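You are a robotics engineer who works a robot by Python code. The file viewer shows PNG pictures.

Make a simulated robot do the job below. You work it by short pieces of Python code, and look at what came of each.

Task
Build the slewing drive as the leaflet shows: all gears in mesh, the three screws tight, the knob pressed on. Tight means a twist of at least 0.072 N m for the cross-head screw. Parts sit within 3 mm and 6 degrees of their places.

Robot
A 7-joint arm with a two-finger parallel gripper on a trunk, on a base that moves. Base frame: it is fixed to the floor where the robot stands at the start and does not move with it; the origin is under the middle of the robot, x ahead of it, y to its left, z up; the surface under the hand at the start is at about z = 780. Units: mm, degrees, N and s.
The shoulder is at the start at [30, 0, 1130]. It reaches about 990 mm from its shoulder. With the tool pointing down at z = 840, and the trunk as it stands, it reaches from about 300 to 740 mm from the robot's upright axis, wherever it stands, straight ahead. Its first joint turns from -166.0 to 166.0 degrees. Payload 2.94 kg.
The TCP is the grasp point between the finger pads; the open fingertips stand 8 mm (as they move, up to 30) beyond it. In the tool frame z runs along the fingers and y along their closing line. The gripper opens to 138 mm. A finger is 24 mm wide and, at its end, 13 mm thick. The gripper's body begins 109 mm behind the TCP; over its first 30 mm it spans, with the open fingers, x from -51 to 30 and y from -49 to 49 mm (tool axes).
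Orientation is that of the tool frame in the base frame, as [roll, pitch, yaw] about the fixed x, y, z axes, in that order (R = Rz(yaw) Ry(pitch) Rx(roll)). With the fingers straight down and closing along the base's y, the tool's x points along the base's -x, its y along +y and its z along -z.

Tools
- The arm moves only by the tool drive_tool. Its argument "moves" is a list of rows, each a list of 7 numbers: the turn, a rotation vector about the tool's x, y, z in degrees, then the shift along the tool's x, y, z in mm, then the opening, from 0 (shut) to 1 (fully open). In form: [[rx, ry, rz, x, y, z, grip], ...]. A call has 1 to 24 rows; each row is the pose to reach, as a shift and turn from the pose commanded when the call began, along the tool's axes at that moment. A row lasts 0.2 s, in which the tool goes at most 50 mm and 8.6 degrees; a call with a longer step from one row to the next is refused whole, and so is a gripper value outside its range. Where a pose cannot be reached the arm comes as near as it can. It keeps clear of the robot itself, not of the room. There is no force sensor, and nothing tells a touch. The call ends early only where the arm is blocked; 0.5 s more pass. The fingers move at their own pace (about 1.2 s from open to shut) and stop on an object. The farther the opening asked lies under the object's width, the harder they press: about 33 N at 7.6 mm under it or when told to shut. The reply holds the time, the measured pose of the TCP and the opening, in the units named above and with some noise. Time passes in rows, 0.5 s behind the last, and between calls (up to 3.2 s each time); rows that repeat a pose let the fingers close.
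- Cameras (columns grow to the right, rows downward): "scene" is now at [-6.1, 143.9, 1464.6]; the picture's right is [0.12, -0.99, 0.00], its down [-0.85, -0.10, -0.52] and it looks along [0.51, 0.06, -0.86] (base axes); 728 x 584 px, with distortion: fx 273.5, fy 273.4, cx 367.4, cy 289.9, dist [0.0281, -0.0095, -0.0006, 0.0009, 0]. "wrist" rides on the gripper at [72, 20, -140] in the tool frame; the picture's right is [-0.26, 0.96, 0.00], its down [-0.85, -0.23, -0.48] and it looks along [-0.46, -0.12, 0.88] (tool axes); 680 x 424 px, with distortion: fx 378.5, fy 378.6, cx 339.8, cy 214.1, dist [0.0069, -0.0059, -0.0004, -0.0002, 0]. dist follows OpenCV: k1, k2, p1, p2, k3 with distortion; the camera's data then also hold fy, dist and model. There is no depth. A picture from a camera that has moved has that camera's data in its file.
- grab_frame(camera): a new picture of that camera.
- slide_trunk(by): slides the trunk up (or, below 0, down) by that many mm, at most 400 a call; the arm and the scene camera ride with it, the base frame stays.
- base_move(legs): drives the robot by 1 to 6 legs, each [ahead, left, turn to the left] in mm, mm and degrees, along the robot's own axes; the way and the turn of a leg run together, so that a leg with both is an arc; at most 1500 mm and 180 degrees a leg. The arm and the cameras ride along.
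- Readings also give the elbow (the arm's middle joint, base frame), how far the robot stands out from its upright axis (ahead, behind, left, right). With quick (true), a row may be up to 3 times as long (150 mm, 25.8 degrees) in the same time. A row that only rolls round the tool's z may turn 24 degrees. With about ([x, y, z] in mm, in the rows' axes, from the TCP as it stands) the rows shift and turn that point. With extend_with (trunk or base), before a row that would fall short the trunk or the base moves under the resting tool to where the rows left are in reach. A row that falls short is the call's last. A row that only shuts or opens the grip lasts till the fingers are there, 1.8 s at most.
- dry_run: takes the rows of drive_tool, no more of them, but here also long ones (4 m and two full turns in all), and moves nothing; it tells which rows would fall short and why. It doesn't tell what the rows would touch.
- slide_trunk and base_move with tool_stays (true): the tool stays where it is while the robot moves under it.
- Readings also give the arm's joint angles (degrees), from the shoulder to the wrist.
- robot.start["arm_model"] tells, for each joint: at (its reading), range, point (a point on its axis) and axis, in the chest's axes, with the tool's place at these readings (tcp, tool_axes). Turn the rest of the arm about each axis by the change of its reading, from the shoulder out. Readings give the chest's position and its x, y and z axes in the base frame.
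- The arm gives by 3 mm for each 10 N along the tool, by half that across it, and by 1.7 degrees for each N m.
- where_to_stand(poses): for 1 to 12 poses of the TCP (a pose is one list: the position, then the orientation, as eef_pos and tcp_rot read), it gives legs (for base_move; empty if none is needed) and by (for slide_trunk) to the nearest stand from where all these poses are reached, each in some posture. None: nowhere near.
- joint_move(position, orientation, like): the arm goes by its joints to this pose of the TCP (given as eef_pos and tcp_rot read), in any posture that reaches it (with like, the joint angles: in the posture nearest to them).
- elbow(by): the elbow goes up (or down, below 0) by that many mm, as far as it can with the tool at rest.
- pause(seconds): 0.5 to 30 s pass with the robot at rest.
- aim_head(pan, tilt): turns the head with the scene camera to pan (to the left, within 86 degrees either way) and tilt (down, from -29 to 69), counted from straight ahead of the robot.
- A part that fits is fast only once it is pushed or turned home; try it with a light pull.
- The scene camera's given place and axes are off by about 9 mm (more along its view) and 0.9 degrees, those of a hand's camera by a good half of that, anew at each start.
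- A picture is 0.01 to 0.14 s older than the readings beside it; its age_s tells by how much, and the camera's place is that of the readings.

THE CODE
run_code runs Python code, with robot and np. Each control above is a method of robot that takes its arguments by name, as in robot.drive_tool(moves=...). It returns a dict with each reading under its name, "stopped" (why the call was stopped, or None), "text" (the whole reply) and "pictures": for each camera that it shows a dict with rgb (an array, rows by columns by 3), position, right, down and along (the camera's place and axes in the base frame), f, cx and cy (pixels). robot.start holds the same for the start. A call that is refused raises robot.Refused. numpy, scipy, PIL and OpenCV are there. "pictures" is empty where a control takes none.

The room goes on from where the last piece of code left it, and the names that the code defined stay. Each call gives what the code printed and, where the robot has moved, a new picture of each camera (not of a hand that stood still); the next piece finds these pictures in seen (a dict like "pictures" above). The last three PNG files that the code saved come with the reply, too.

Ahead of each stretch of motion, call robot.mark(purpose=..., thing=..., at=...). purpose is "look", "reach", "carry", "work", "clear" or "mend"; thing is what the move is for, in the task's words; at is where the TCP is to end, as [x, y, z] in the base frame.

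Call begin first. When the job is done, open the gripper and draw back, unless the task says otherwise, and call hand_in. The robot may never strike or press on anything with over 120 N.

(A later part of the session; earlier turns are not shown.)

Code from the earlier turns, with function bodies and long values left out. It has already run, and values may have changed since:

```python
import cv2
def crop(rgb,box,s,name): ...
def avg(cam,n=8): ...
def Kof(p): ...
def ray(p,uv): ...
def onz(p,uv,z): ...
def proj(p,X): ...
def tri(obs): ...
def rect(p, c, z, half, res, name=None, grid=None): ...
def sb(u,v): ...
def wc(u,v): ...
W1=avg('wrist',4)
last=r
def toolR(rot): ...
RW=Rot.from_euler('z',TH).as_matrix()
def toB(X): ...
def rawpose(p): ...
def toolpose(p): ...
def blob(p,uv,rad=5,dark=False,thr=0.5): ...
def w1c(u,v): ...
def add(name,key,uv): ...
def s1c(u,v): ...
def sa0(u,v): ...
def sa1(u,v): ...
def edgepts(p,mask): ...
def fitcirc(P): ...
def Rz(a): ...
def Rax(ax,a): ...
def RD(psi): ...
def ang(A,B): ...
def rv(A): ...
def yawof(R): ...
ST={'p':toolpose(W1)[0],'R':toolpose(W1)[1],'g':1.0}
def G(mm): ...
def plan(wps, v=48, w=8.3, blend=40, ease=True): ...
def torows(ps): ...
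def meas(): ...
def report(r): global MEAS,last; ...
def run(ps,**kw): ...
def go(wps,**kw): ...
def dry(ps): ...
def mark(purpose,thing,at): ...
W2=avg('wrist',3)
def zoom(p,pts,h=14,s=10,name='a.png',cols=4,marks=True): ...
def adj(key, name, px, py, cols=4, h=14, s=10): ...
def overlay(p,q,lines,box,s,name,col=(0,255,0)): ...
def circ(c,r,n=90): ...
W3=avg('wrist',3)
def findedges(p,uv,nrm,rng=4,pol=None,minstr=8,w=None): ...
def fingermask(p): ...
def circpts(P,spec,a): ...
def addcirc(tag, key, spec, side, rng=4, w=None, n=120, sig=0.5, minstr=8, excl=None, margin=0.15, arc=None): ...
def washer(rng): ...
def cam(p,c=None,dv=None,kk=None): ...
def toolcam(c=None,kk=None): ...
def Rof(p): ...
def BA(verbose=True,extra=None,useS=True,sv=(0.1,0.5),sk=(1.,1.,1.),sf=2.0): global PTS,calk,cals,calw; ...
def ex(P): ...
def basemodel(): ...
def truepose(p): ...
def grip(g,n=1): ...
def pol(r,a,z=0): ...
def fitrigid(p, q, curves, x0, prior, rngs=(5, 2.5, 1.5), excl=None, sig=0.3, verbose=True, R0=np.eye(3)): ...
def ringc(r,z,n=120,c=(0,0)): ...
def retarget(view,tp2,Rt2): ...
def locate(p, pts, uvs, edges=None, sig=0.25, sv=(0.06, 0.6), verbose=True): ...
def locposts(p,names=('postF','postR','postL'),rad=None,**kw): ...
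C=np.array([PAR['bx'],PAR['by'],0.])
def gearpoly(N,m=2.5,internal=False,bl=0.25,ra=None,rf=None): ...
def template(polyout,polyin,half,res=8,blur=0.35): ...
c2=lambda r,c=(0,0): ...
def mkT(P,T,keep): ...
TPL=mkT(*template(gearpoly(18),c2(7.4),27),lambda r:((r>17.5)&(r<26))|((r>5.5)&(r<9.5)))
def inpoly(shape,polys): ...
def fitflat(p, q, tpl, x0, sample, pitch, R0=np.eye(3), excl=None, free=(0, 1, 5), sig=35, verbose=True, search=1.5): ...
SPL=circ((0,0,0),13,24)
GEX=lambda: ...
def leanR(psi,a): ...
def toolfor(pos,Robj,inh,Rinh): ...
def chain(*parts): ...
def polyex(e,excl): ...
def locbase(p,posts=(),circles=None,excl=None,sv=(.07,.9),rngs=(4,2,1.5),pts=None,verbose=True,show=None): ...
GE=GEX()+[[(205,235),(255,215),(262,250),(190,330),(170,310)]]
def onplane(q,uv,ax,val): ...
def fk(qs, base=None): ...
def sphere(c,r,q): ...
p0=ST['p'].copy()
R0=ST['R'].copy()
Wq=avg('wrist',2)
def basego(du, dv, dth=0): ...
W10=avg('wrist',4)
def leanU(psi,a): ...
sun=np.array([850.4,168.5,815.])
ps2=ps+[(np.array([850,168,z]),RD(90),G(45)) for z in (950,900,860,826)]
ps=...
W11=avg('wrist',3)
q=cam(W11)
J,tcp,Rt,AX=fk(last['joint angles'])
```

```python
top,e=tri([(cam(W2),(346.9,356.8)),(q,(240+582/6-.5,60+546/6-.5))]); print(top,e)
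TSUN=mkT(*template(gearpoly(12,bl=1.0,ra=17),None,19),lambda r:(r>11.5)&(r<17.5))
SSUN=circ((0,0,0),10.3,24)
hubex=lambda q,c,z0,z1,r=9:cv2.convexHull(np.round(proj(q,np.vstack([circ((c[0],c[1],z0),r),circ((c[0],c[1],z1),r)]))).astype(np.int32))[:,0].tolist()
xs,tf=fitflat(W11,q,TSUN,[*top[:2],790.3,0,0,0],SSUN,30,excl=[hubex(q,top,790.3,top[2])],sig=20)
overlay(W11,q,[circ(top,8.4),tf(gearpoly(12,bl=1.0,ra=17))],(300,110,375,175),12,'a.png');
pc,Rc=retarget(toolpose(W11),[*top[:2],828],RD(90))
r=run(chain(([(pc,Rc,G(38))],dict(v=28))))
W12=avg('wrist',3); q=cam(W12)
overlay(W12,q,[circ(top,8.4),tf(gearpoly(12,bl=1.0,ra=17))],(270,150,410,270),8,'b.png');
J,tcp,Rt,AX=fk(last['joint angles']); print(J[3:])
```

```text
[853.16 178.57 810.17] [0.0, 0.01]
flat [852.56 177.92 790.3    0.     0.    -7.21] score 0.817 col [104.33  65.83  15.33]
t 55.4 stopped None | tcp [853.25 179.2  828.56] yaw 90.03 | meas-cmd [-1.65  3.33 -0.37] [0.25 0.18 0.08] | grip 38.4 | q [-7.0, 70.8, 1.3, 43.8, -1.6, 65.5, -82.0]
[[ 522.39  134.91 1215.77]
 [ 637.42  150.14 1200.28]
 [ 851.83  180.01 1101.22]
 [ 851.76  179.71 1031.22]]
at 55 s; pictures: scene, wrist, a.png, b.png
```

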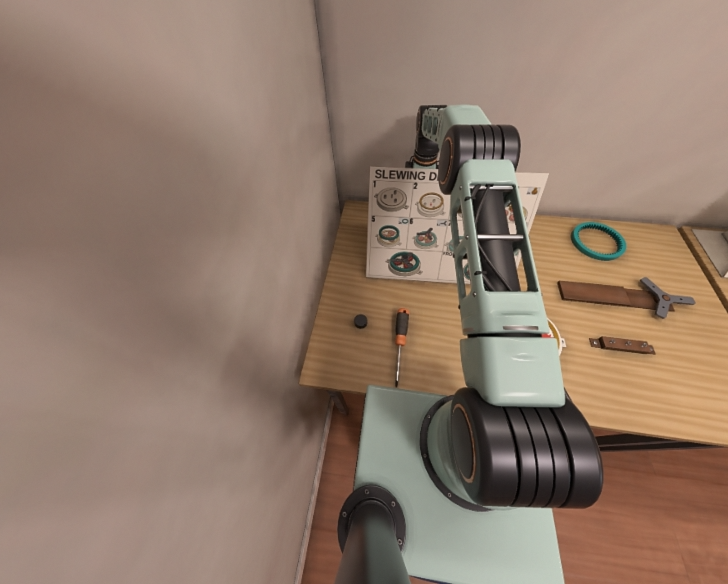

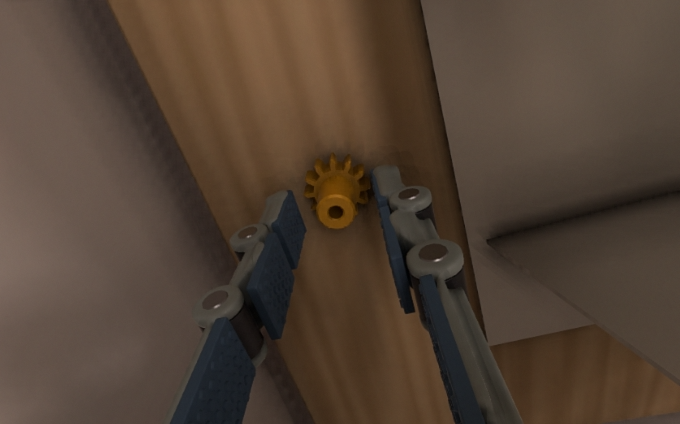

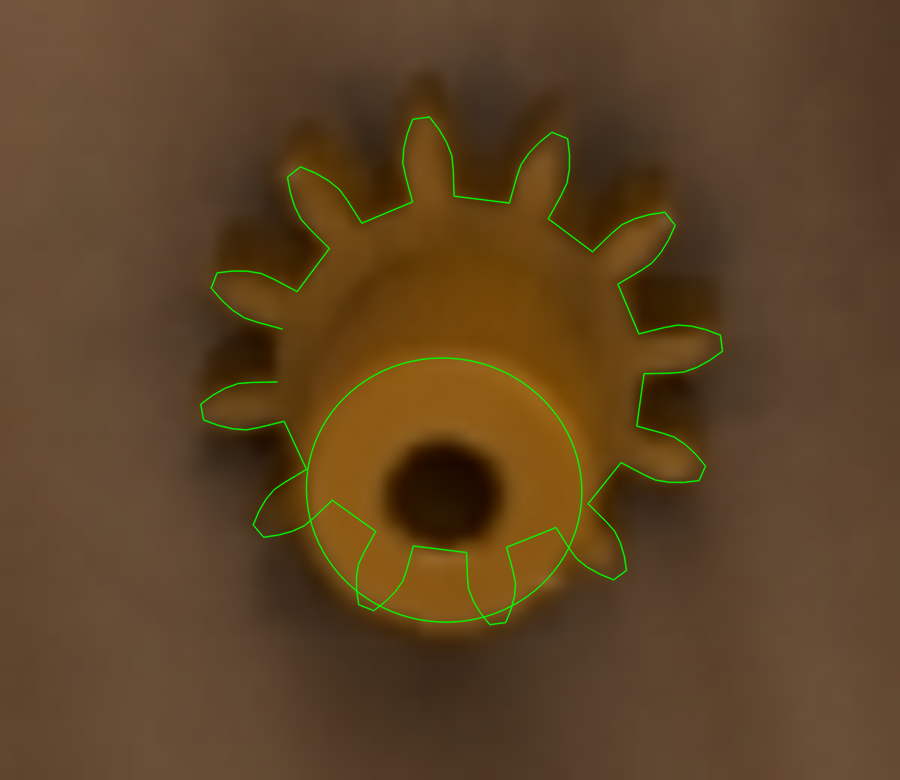

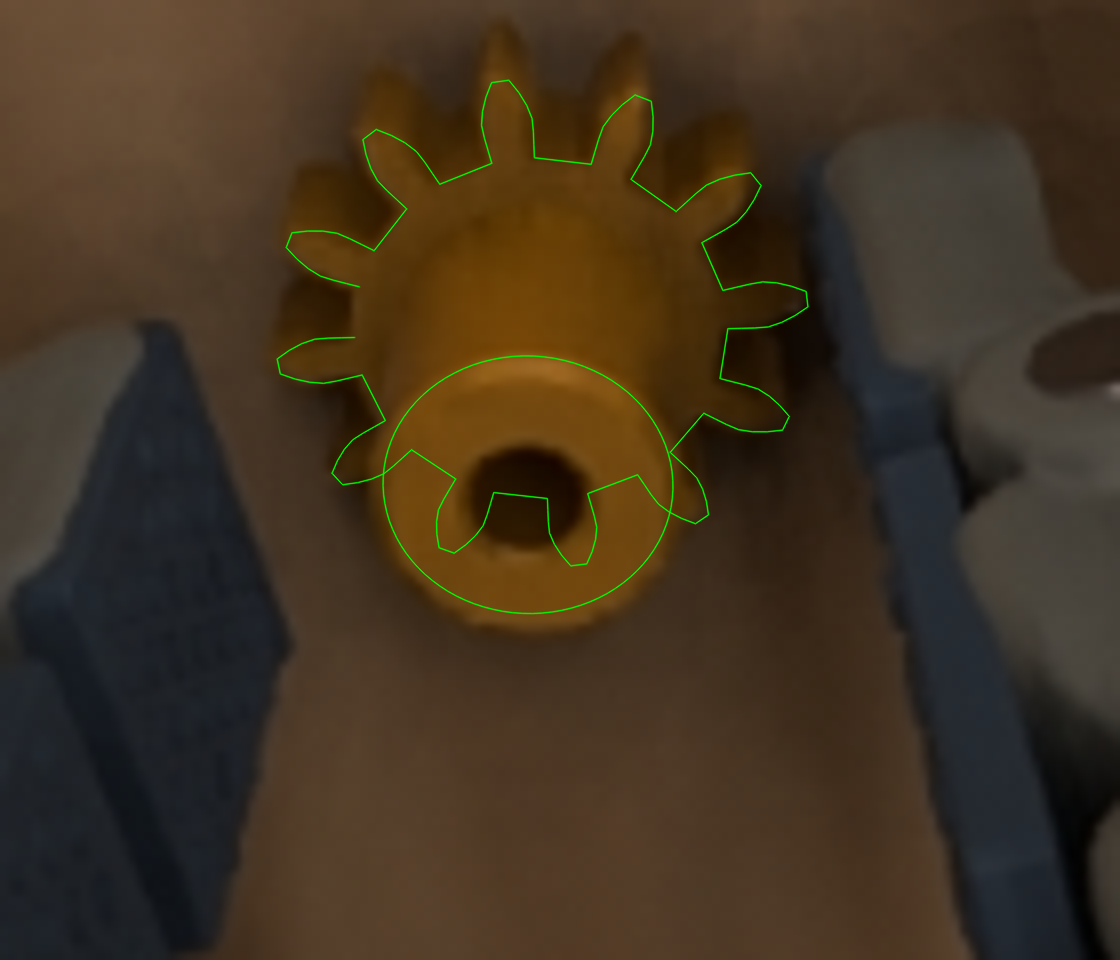

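```python
r=grip(G(6))
Wg=avg('wrist',3); q=cam(Wg); tp,Rt=toolpose(Wg)
SEX=[[(335,228),(322,184),(295,182),(228,300),(150,424),(270,424)],[(350,170),(380,165),(412,200),(432,260),(510,424),(420,424),(362,325),(352,220)]]
xs2,tf=fitflat(Wg,q,TSUN,[*xs[:2],790.3,0,0,-7],SSUN,30,excl=[hubex(q,top,790.3,811.5,9.5)]+SEX,sig=20)
tb=onz(q,blob(Wg,proj(q,[*xs2[:2],811.5]),10,True,0.4),811.5); print('hub top',tb, 'tri',tri([(cam(W11),blob(W11,(336.5,150.5),7,True,.4)),(cam(W12),blob(W12,(335.5,212),10,True,.4)),(cam(W2),(346.9,356.8))]))
overlay(Wg,q,[circ(tb,9),tf(gearpoly(12,bl=1.0,ra=17))],(270,140,410,260),8,'a.png');
inh=Rt.T@(xs2[:3]-tp); Rinh=Rt.T@Rz(xs2[5]); print(inh,Rt.T@(tb-tp),r['grip_width'])
```

```text
t 56.1 stopped None | tcp [853.27 178.71 828.64] yaw 90.03 | meas-cmd [-1.63  2.84 -0.29] [0.24 0.16 0.08] | grip 18.0 | q [-6.9, 70.8, 1.3, 43.9, -1.6, 65.5, -82.1]
flat [853.4  176.83 790.3    0.     0.   -10.54] score 0.699 col [86.   54.83 12.  ]
hub top [853.11 178.76 811.5 ] tri (array([853.19, 178.86, 810.07]), [0.24, 0.43, 0.04])
[ 1.76 -0.17 38.35] [-0.11  0.14 17.14] 18.0
at 56 s; pictures: scene, wrist, a.png
```

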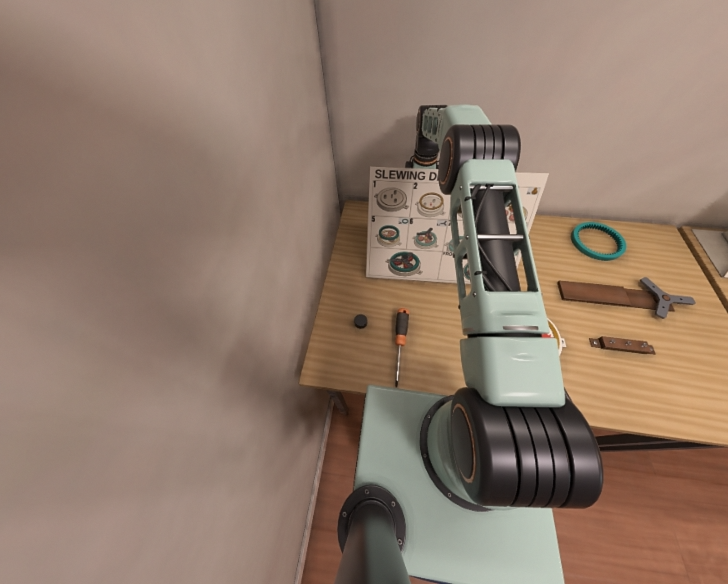

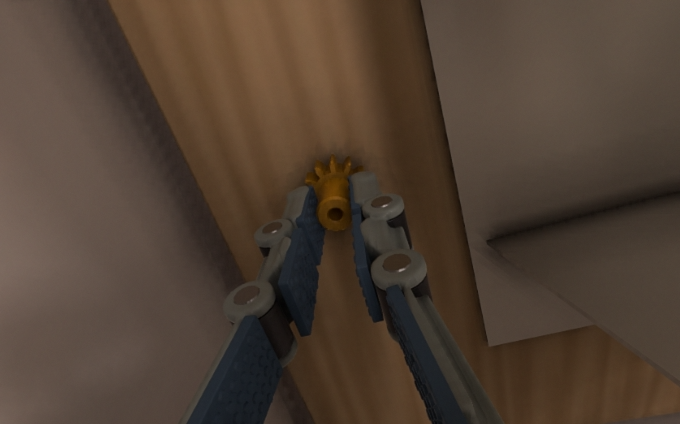

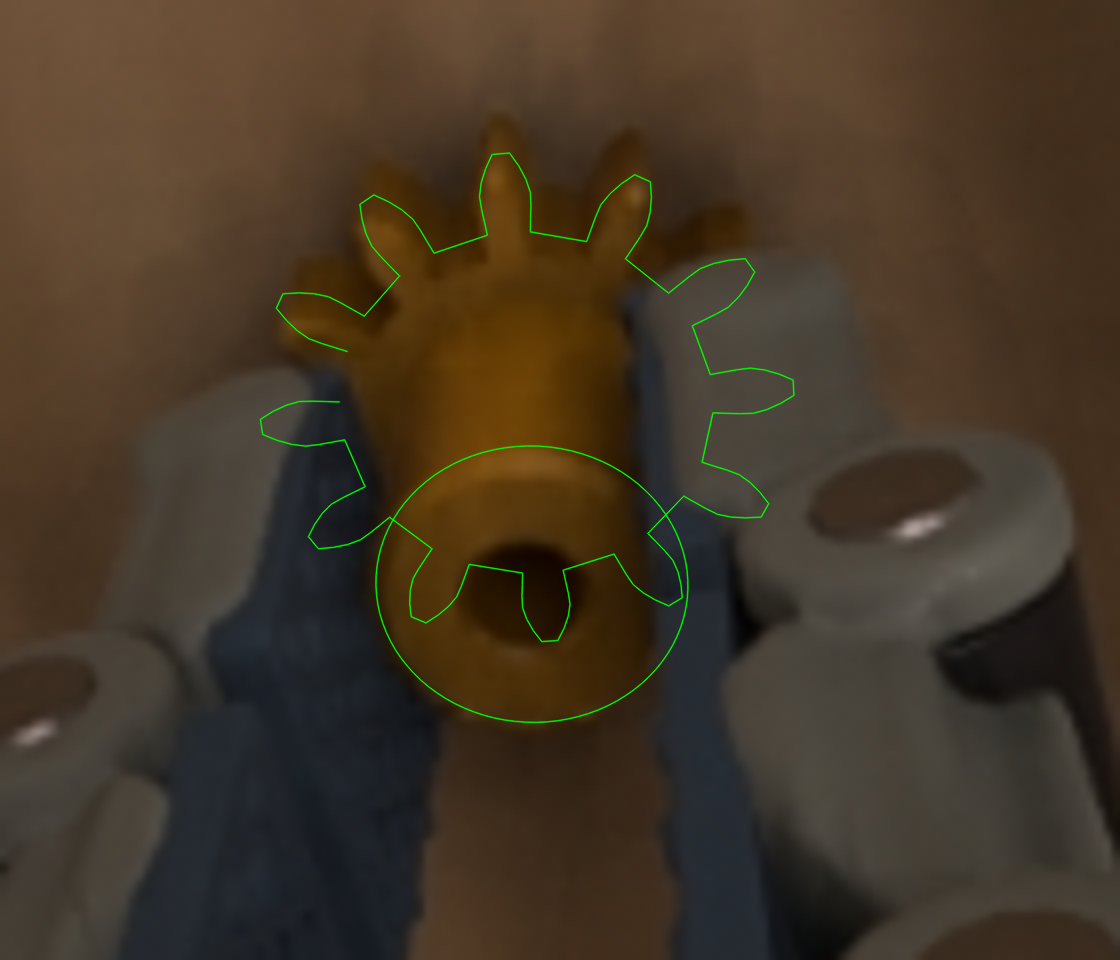

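```python
q=cam(W12)
xs2,tf=fitflat(W12,q,TSUN,[*xs[:2],790.2,0,0,-7],SSUN,30,excl=[hubex(q,top,790.3,811.5,9.8)]+GEX(),sig=20)
uvh=(335.9,212.1)
for z in (809,810,811,812): print(z,onz(q,uvh,z))
zt=811.0
tp,Rt=toolpose(Wg); tb=onz(cam(Wg),(335.9,214.4),zt); inh=Rt.T@(tb-tp); Rinh=Rt.T@Rz(xs2[5]); print(inh)
HS=zt-778.3  # height of the sun gear
tF,RF=toolfor([*C[:2],829+5+HS],Rz(-45),inh,Rinh); print(tF,yawof(RF))
ps=plan([((853,176,900),RD(90),G(6),30),((847,172,1010),leanU(90,4),G(6),38),((828,168,1140),leanU(90,12),G(6)),((640,110,1140),leanU(80,8),G(6)),(tF+[0,0,45],RF,G(6)),(tF+[.3,0,0],RF,G(6),20)],blend=40); dry(ps)
for p_,R_,g_ in ps: print(p_,p_+R_[:,2]*51)
```

```text
flat [852.91 177.62 790.2    0.     0.    -7.66] score 0.618 col [89.5  57.33 12.83]
809 [853.4  180.03 809.  ]
810 [853.24 179.54 810.  ]
811 [853.08 179.04 811.  ]
812 [852.91 178.54 812.  ]
[-1.09 -0.19 17.64]
[ 457.91 -119.17  884.34] 52.69169073426065
every row is in reach
[854.43 175.9  846.44] [854.5  175.62 795.44]
[853.64 175.94 875.62] [853.67 175.81 824.62]
[852.52 175.58 906.08] [852.72 175.58 855.08]
[850.66 174.44 942.99] [852.05 174.44 892.01]
[848.59 173.1  979.88] [851.17 173.1  928.95]
[ 845.2   171.77 1018.48] [849.22 171.77 967.64]
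[ 839.    170.32 1064.75] [ 845.54  170.32 1014.17]
[ 831.51  168.67 1110.79] [ 840.59  168.67 1060.6 ]
[ 799.39  159.16 1139.3 ] [ 809.48  159.13 1089.3 ]
[ 754.79  145.41 1140.  ] [ 764.04  145.34 1089.84]
[ 710.16  131.65 1140.  ] [ 718.57  131.57 1089.7 ]
[ 665.72  117.38 1139.32] [ 673.29  117.34 1088.89]
[ 628.55   94.15 1125.  ] [ 635.18   94.04 1074.43]
[ 604.02   64.72 1098.38] [ 609.71   64.42 1047.7 ]
[ 580.44   35.04 1071.09] [ 585.19   34.62 1020.32]
[ 556.85    5.36 1043.81] [560.66   4.88 992.95]
[ 533.27  -24.33 1016.53] [536.13 -24.81 965.61]
[509.68 -54.01 989.24] [511.6  -54.43 938.28]
[486.1  -83.69 961.96] [487.07 -84.   910.97]
[ 463.09 -112.67  933.62] [ 463.11 -112.8   882.62]
[ 458.07 -119.12  911.59] [ 457.92 -119.22  860.59]
[ 458.15 -119.17  892.13] [ 458.01 -119.27  841.13]
[ 458.21 -119.17  884.34] [ 458.06 -119.27  833.34]
at 56 s; pictures: scene, wrist
```

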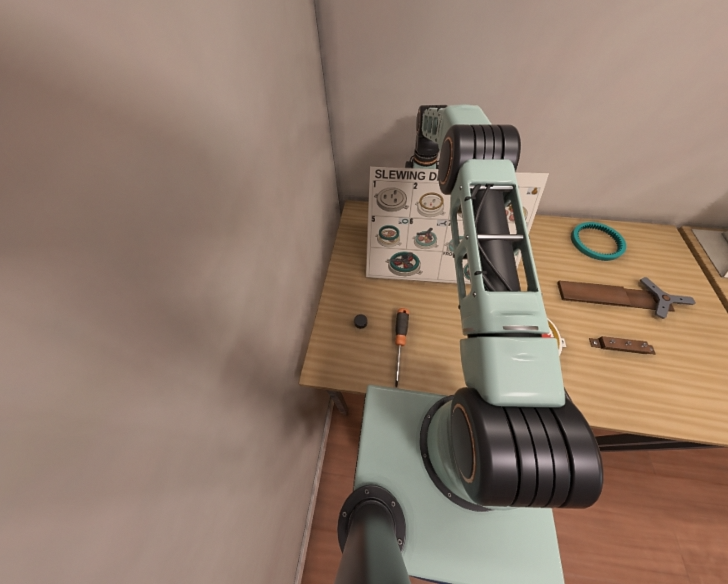

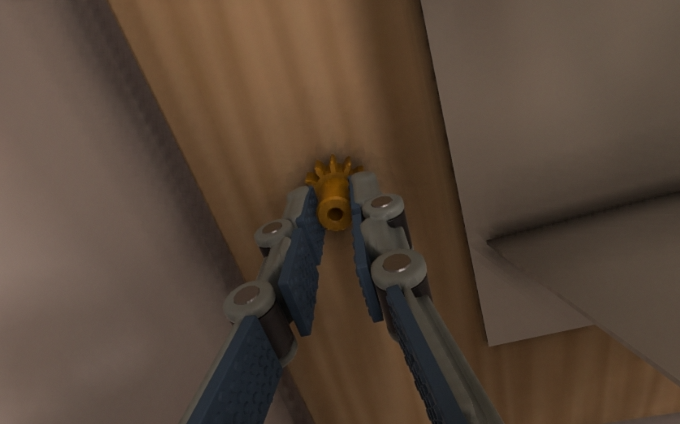

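```python
mark('carry','sun gear',tF-[0,0,28])
ps=plan([((854.5,175.5,900),RD(90),G(6),30),((847,172,1010),leanU(90,4),G(6),38),((828,168,1140),leanU(90,12),G(6)),((640,110,1140),leanU(80,8),G(6)),(tF+[0,0,45],RF,G(6)),(tF+[.3,0,2],RF,G(6),20)],blend=40)
r=run(ps)
Wh=avg('wrist',4); locbase(Wh,(),excl=SEX)
tp,Rt=truepose(Wh); print('hub top',tp+Rt@inh,rv(Rt@Rinh),C)
def sunmodel(tp,Rt,inh,Rinh,hs=None,tg=12):
    hs=hs or HS
    T=lambda P,z:(np.c_[P[:,:2],np.full(len(P),z)]@Rinh.T+inh)@Rt.T+tp
    gp=gearpoly(12,bl=1.0,ra=17.3); gp=np.vstack([gp,gp[:1]])
    return [T(c2(3.3),0),T(c2(9),-1),T(gp,tg-hs),(T(gp,-hs),(0,0,255))]
overlay(Wh,cam(Wh),sunmodel(tp,Rt,inh,Rinh)+[(circ((*C[:2],828.5),3),(255,0,0))],(270,130,410,250),8,'a.png'); crop(Wh['rgb'],(220,80,460,280),5,'b.png')
```

```text
t 61.1 stopped None | tcp [ 457.53 -118.23  885.96] yaw 52.64 | meas-cmd [-0.68  0.94 -0.39] [ 0.17  0.02 -0.05] | grip 18.0 | q [20.9, 21.9, -17.4, 131.5, 13.2, 28.5, -101.5]
dv [ 0.15  0.02 -0.   -0.26 -0.45 -0.48] +- [0.11 0.26 0.09] n 173 med 0.10 pts []
hub top [ 458.02 -117.86  867.83] [  0.29   0.16 -45.05] [ 458.66 -118.45    0.  ]
at 61 s; pictures: scene, wrist, a.png, b.png
```

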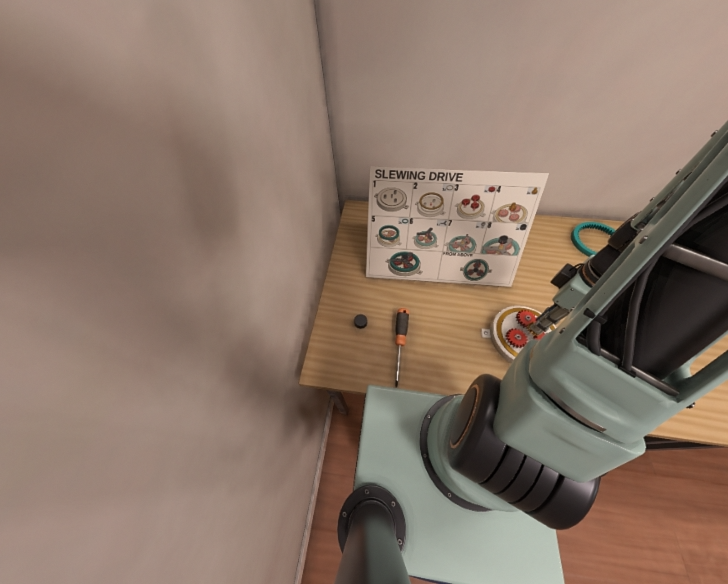

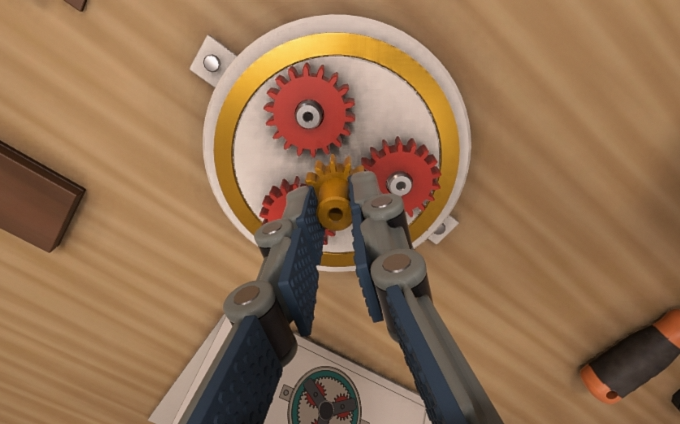

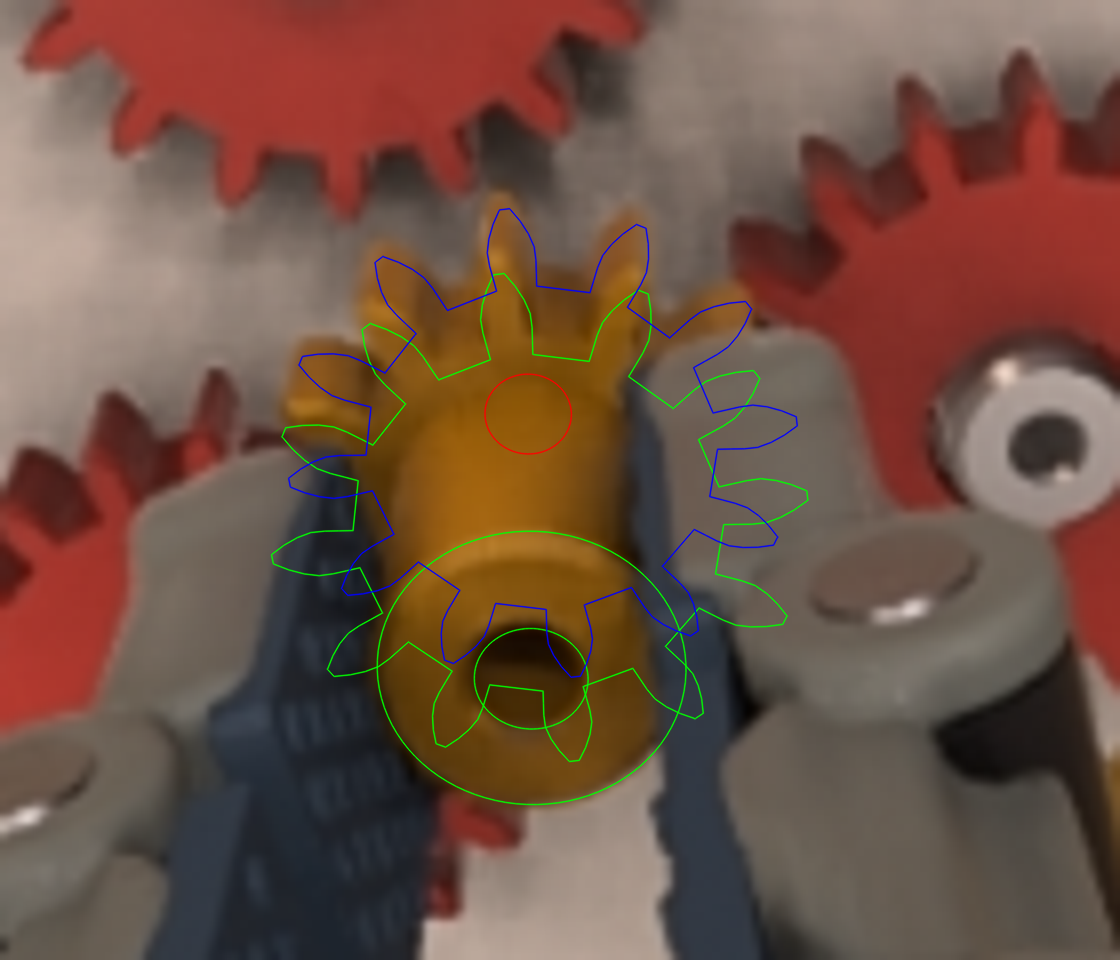

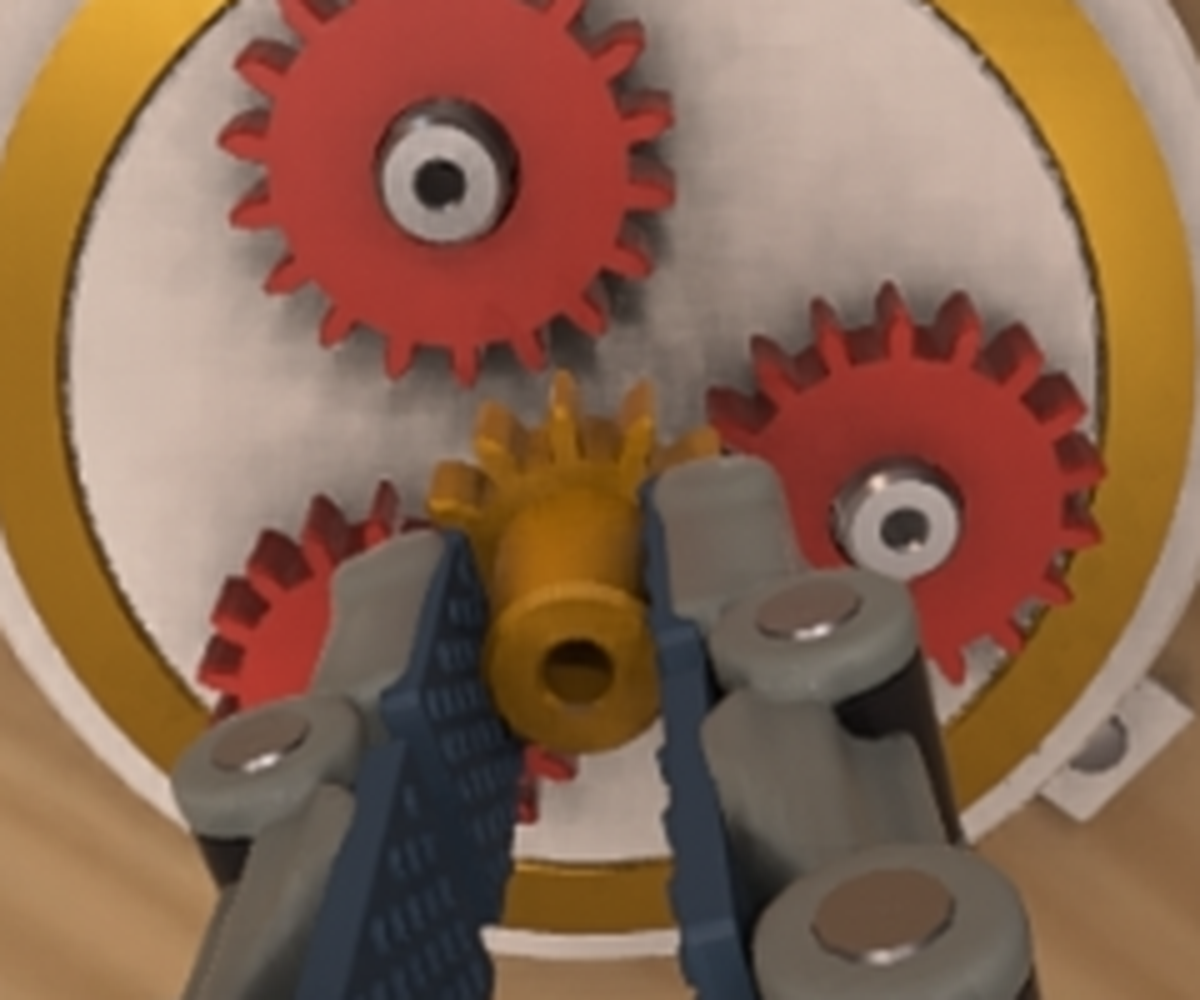

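```python
locbase(Wh,('postR','postL'),excl=SEX,sv=(.05,.9))
inh=np.array([-0.1,-0.25,15.4]); HS=35.0
tp,Rt=truepose(Wh); print('bottom',tp+Rt@(inh+[0,0,HS]),rv(Rt@Rinh),C)
overlay(Wh,cam(Wh),sunmodel(tp,Rt,inh,Rinh),(270,130,410,250),8,'b.png')
t1,R1=toolfor([*C[:2],831+HS],Rz(-45),inh,Rinh); pc,Rc=retarget(Wh,t1,R1)
r=go([(pc,Rc,G(6),3),(pc-[0,0,9],Rc,G(6),4)],blend=0,ease=False)
Wi=avg('wrist',3); locbase(Wi,('postR','postL'),excl=SEX,sv=(.05,.9))
tp,Rt=truepose(Wi); print('bottom',tp+Rt@(inh+[0,0,HS]),rv(Rt@Rinh),C)
crop(Wi['rgb'],(240,80,460,280),5,'a.png')
```

```text
dv [ 0.03  0.01  0.   -0.29 -0.24 -0.47] +- [0.08 0.1  0.08] n 172 med 0.10 pts [ 0.05  0.08  0.14 -0.08]
bottom [ 457.33 -118.46  835.08] [  0.18   0.1  -45.05] [ 458.66 -118.45    0.  ]
t 62.4 stopped None | tcp [ 459.11 -118.89  873.3 ] yaw 52.64 | meas-cmd [-0.3   0.17  0.04] [ 0.25  0.1  -0.1 ] | grip 18.0 | q [21.8, 23.9, -16.1, 131.5, 14.3, 26.3, -102.2]
dv [ 0.05 -0.01  0.01 -0.26  1.06 -0.61] +- [0.07 0.12 0.07] n 176 med 0.12 pts [ 0.12  0.14  0.48 -0.19]
bottom [ 458.91 -117.91  822.28] [  0.06   0.11 -45.05] [ 458.66 -118.45    0.  ]
at 62 s; pictures: scene, wrist, b.png, a.png
```

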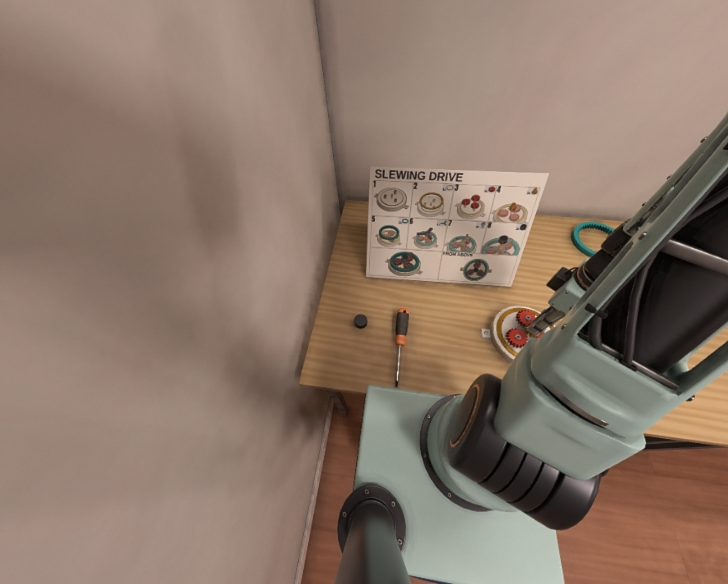

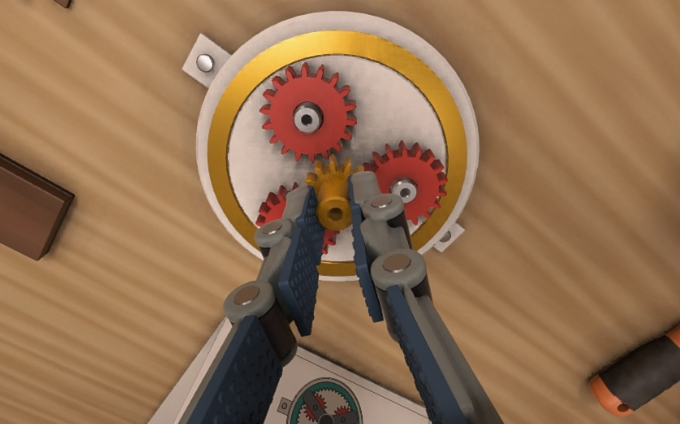

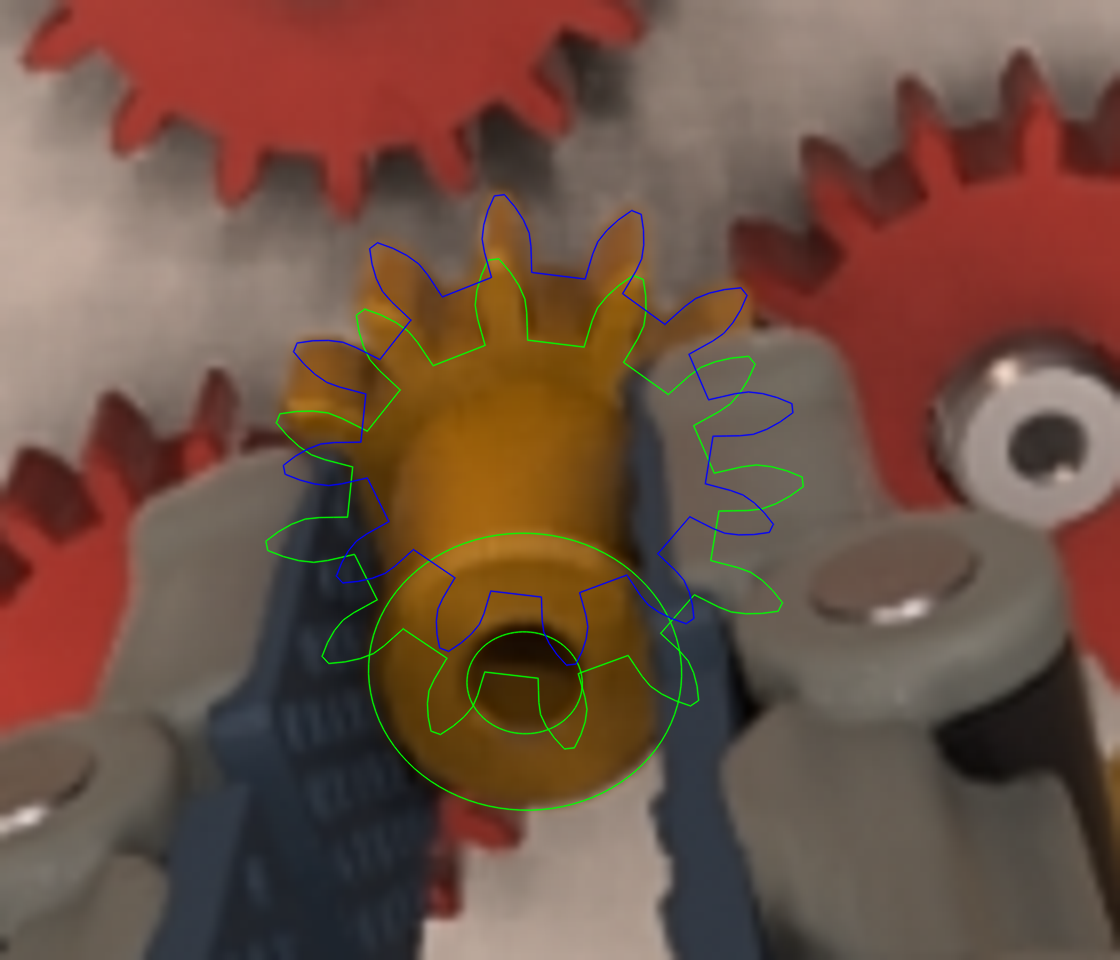

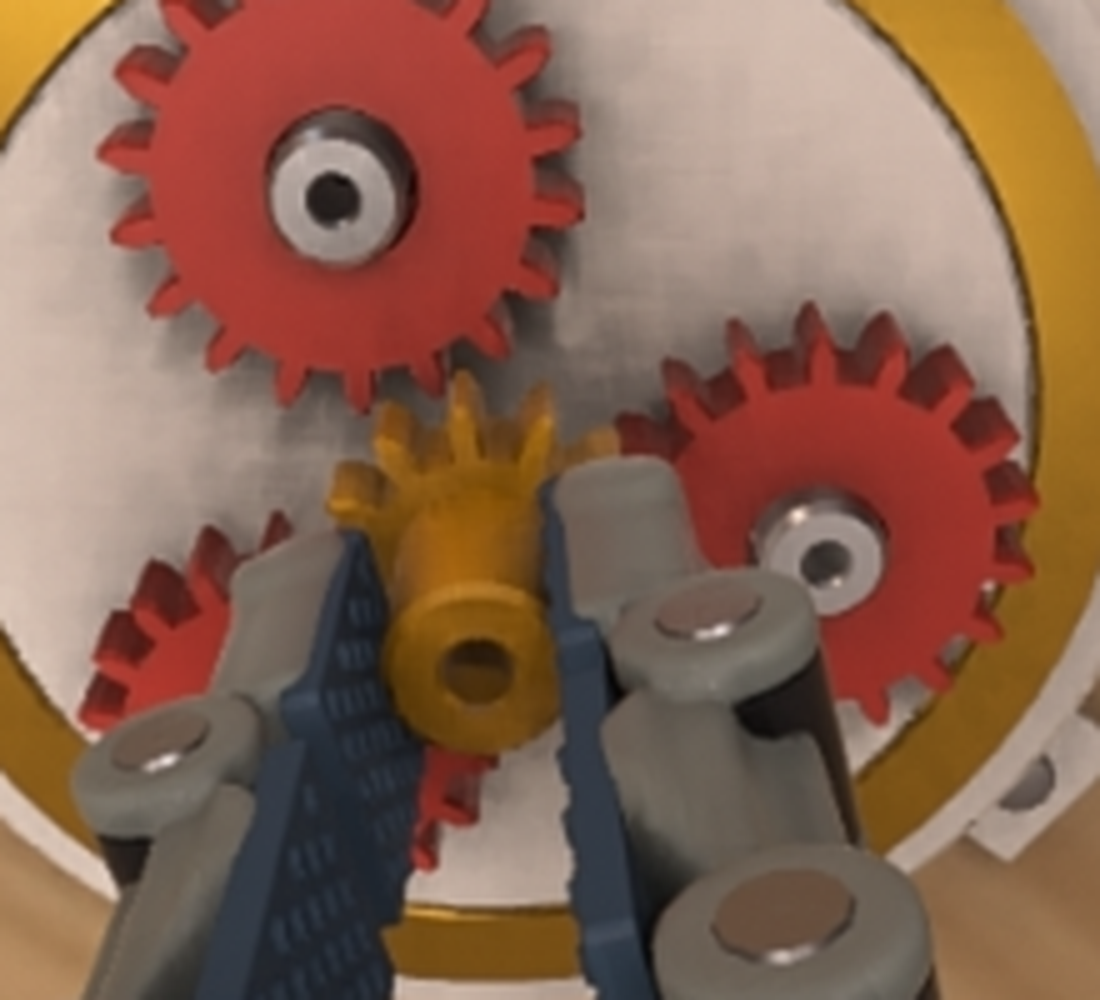

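```python
r=go([(ST['p']+[-.2,-.4,-15.6],ST['R'],G(6),4)],ease=False)
Wi=avg('wrist',3); locbase(Wi,('postR',),excl=SEX,sv=(.05,.9))
tp,Rt=truepose(Wi); print('bottom',tp+Rt@(inh+[0,0,HS]),rv(Rt@Rinh),C)
crop(Wi['rgb'],(240,80,460,280),5,'a.png')
rect(cam(W1),(812,-385),795,90,5,'b.png',10); rect(cam(W3),(812,-385),795,90,5,'c.png',10);
```

```text
t 63.4 stopped None | tcp [ 457.98 -118.21  858.55] yaw 52.70 | meas-cmd [-1.24  1.24  0.89] [ 0.38  0.15 -0.04] | grip 18.0 | q [23.3, 26.3, -14.6, 131.6, 15.6, 23.9, -103.5]
dv [ 0.06 -0.05 -0.01  0.79  0.09 -1.25] +- [0.09 0.12 0.07] n 177 med 0.13 pts [ 0.24 -0.07]
bottom [ 458.82 -118.08  806.9 ] [  0.2    0.17 -45.  ] [ 458.66 -118.45    0.  ]
at 63 s; pictures: scene, wrist, a.png, b.png, c.png
```

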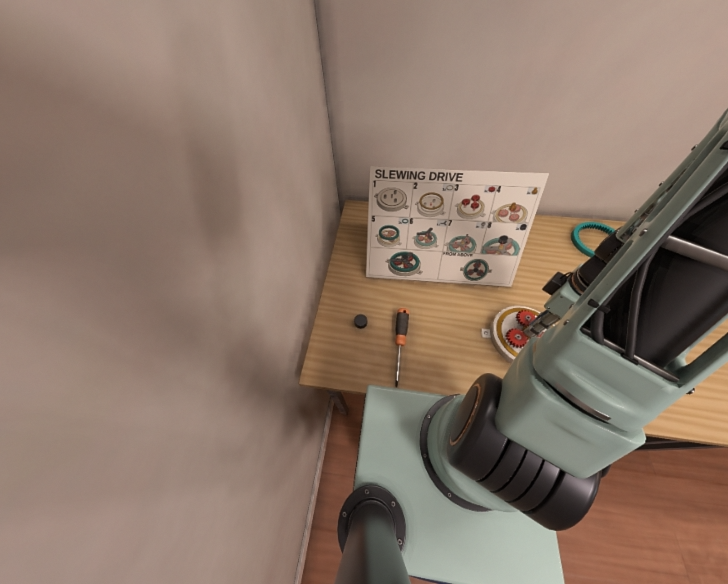

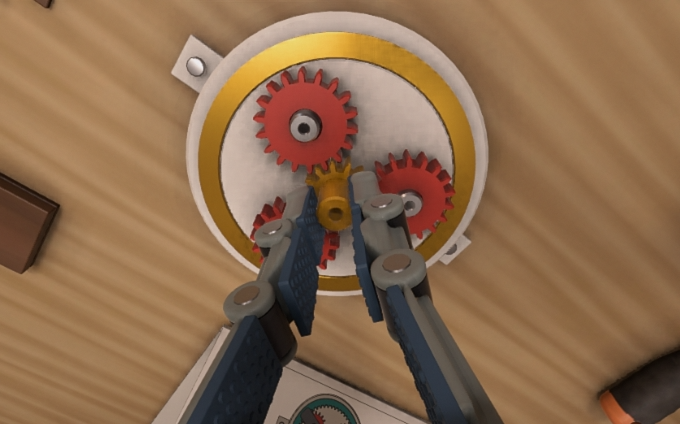

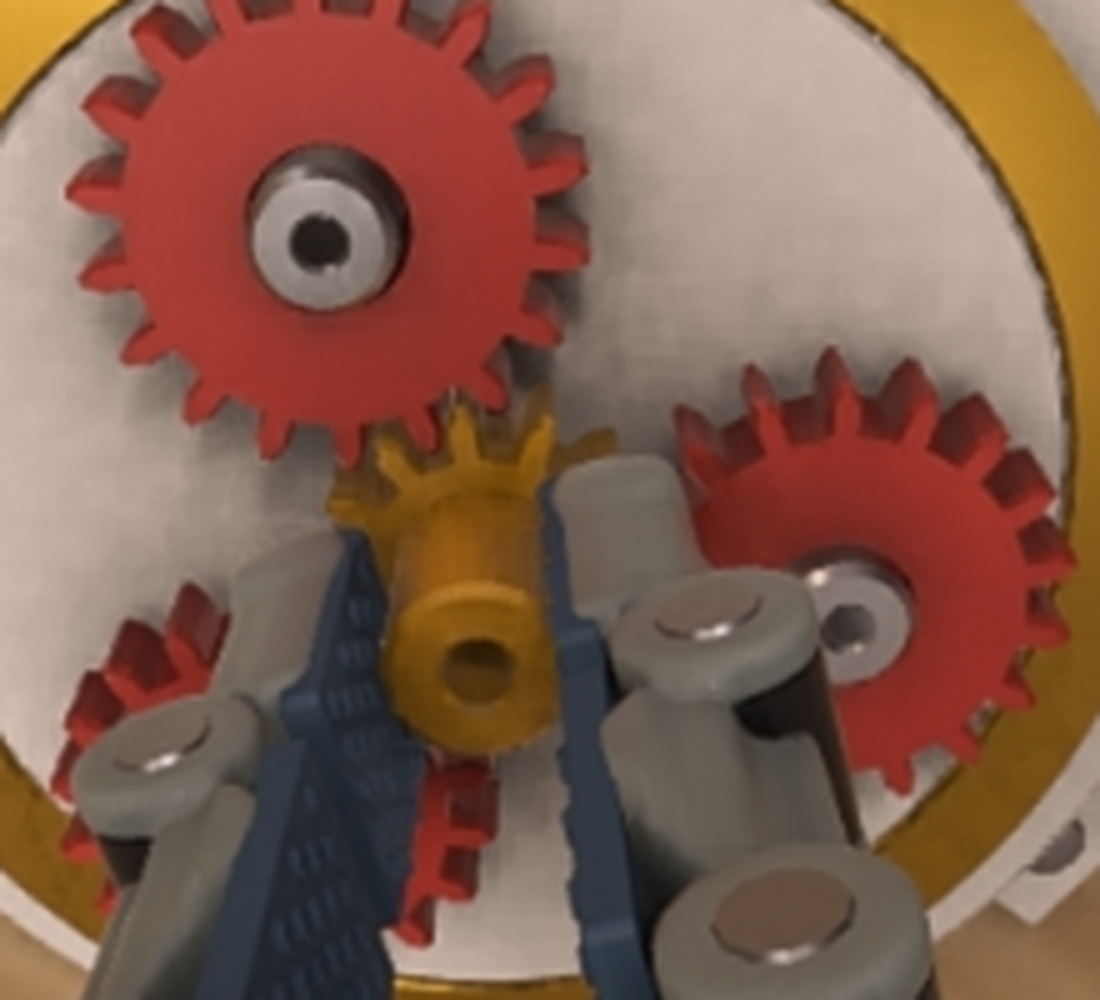

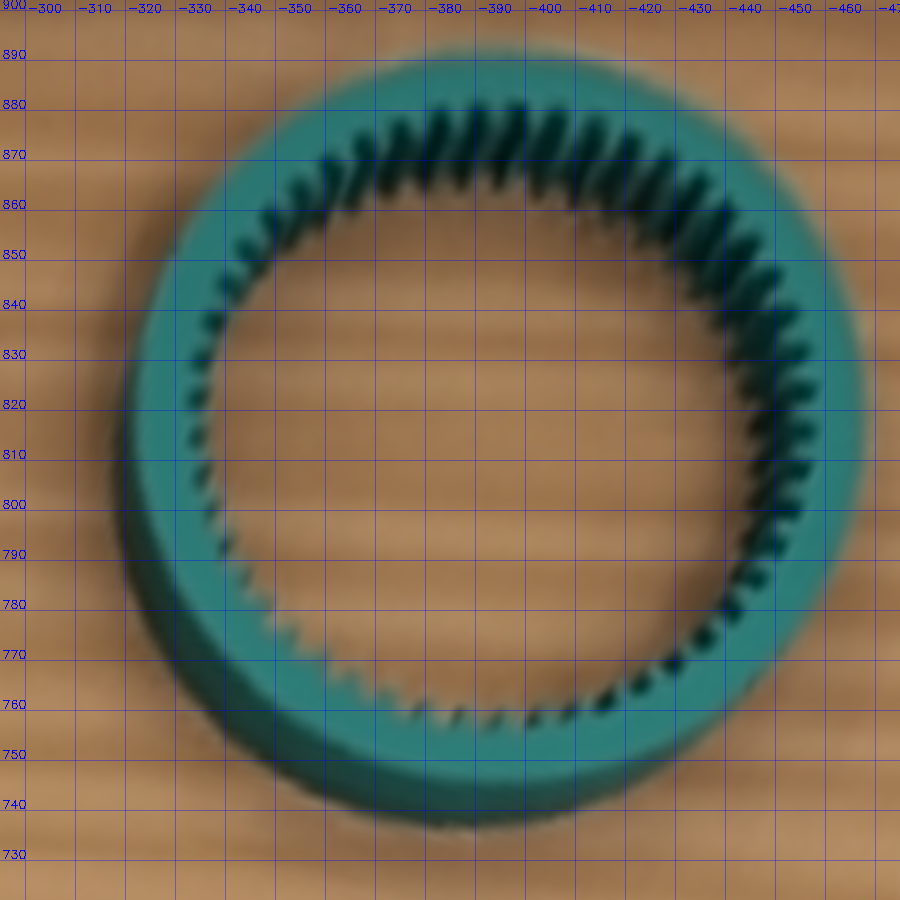

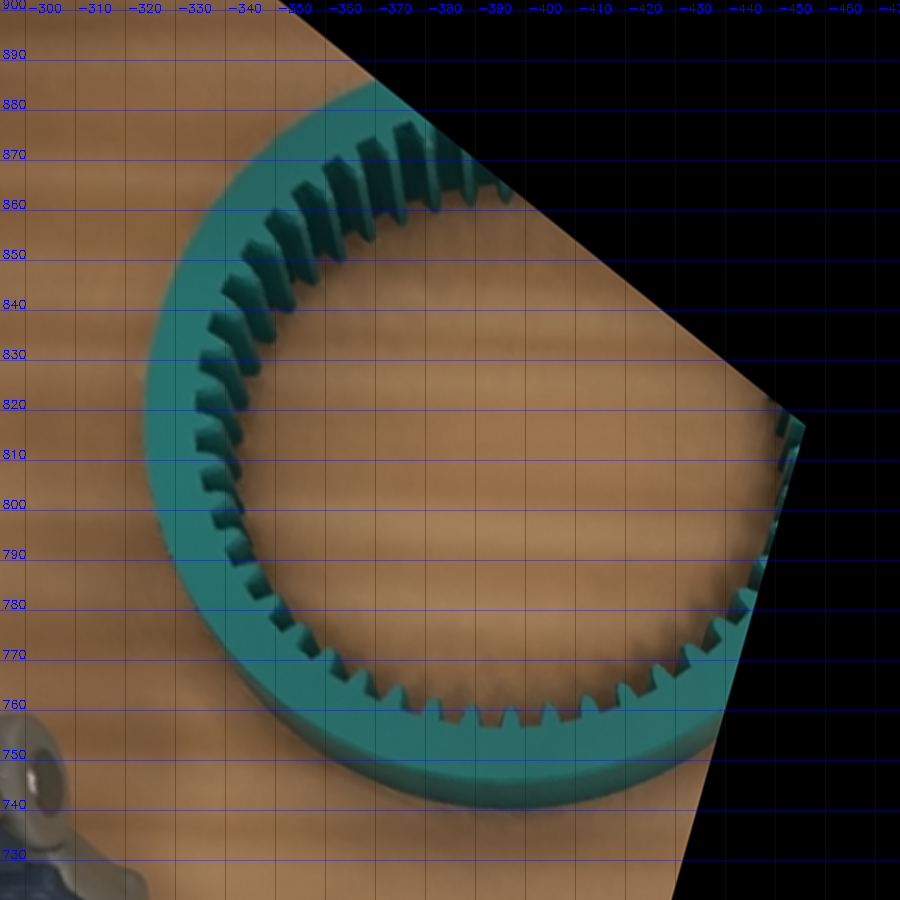

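```python
p0=ST['p'].copy();R0=ST['R'].copy()
mark('clear','sun gear',(490,-100,935))
r=run(chain(('hold',1,G(32)),('hold',1,None),([(p0+[0,0,35],R0,G(32),20),((490,-100,935),RD(25),G(45))],dict(blend=12))))
Wq=avg('wrist',3); locbase(Wq,('postF','postR','postL'),excl=GE,sv=(.05,.9))
for n in ('postF','postR','postL'): fitflat(Wq,cam(Wq),TPL,[*PTS[n][:2],818.3,0,0,0],SPL,20,free=(0,1,5),search=0,excl=[hubex(cam(Wq),C,818,842,10)])
crop(Wq['rgb'],(220,0,500,200),4.5,'a.png'); W13=Wq
mark('reach','ring gear',(441,-406,935))
r=basego(95-143.7,-215-91.3)
W14=avg('wrist',4); crop(W14['rgb'],(0,0,680,424),2,'b.png')
```

```text
t 66.3 stopped None | tcp [489.31 -99.   934.48] yaw 24.96 | meas-cmd [-0.69  1.   -0.52] [ 0.3   0.22 -0.04] | grip 45.2 | q [9.0, 17.2, -24.8, 127.3, 11.8, 38.0, -67.3]
dv [-0.   -0.   -0.01 -0.28  0.19  0.02] +- [0.14 0.14 0.12] n 160 med 0.08 pts [ 0.25 -0.07 -0.11 -0.11  0.4   0.56]
flat [ 496.72 -118.79  818.3     0.      0.     -0.25] score 0.801 col [160.67  56.    47.33]
flat [ 439.58 -151.02  818.3     0.      0.      0.14] score 0.824 col [180.67  78.67  70.67]
flat [440.45 -86.09 818.3    0.     0.    -0.13] score 0.846 col [171.67  66.33  57.67]
t 69.4 stopped None | tcp [ 438.82 -405.66  933.52] yaw 24.83 | meas-cmd [-0.68  1.   -0.52] [ 0.3   0.22 -0.04] | grip 45.2 | q [9.1, 17.2, -24.8, 127.2, 11.8, 38.0, -67.4]
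chest [  95.39 -213.81 1130.1 ] [186.1, -145.6, 27.7]
at 69 s; pictures: scene, wrist, a.png, b.png
```

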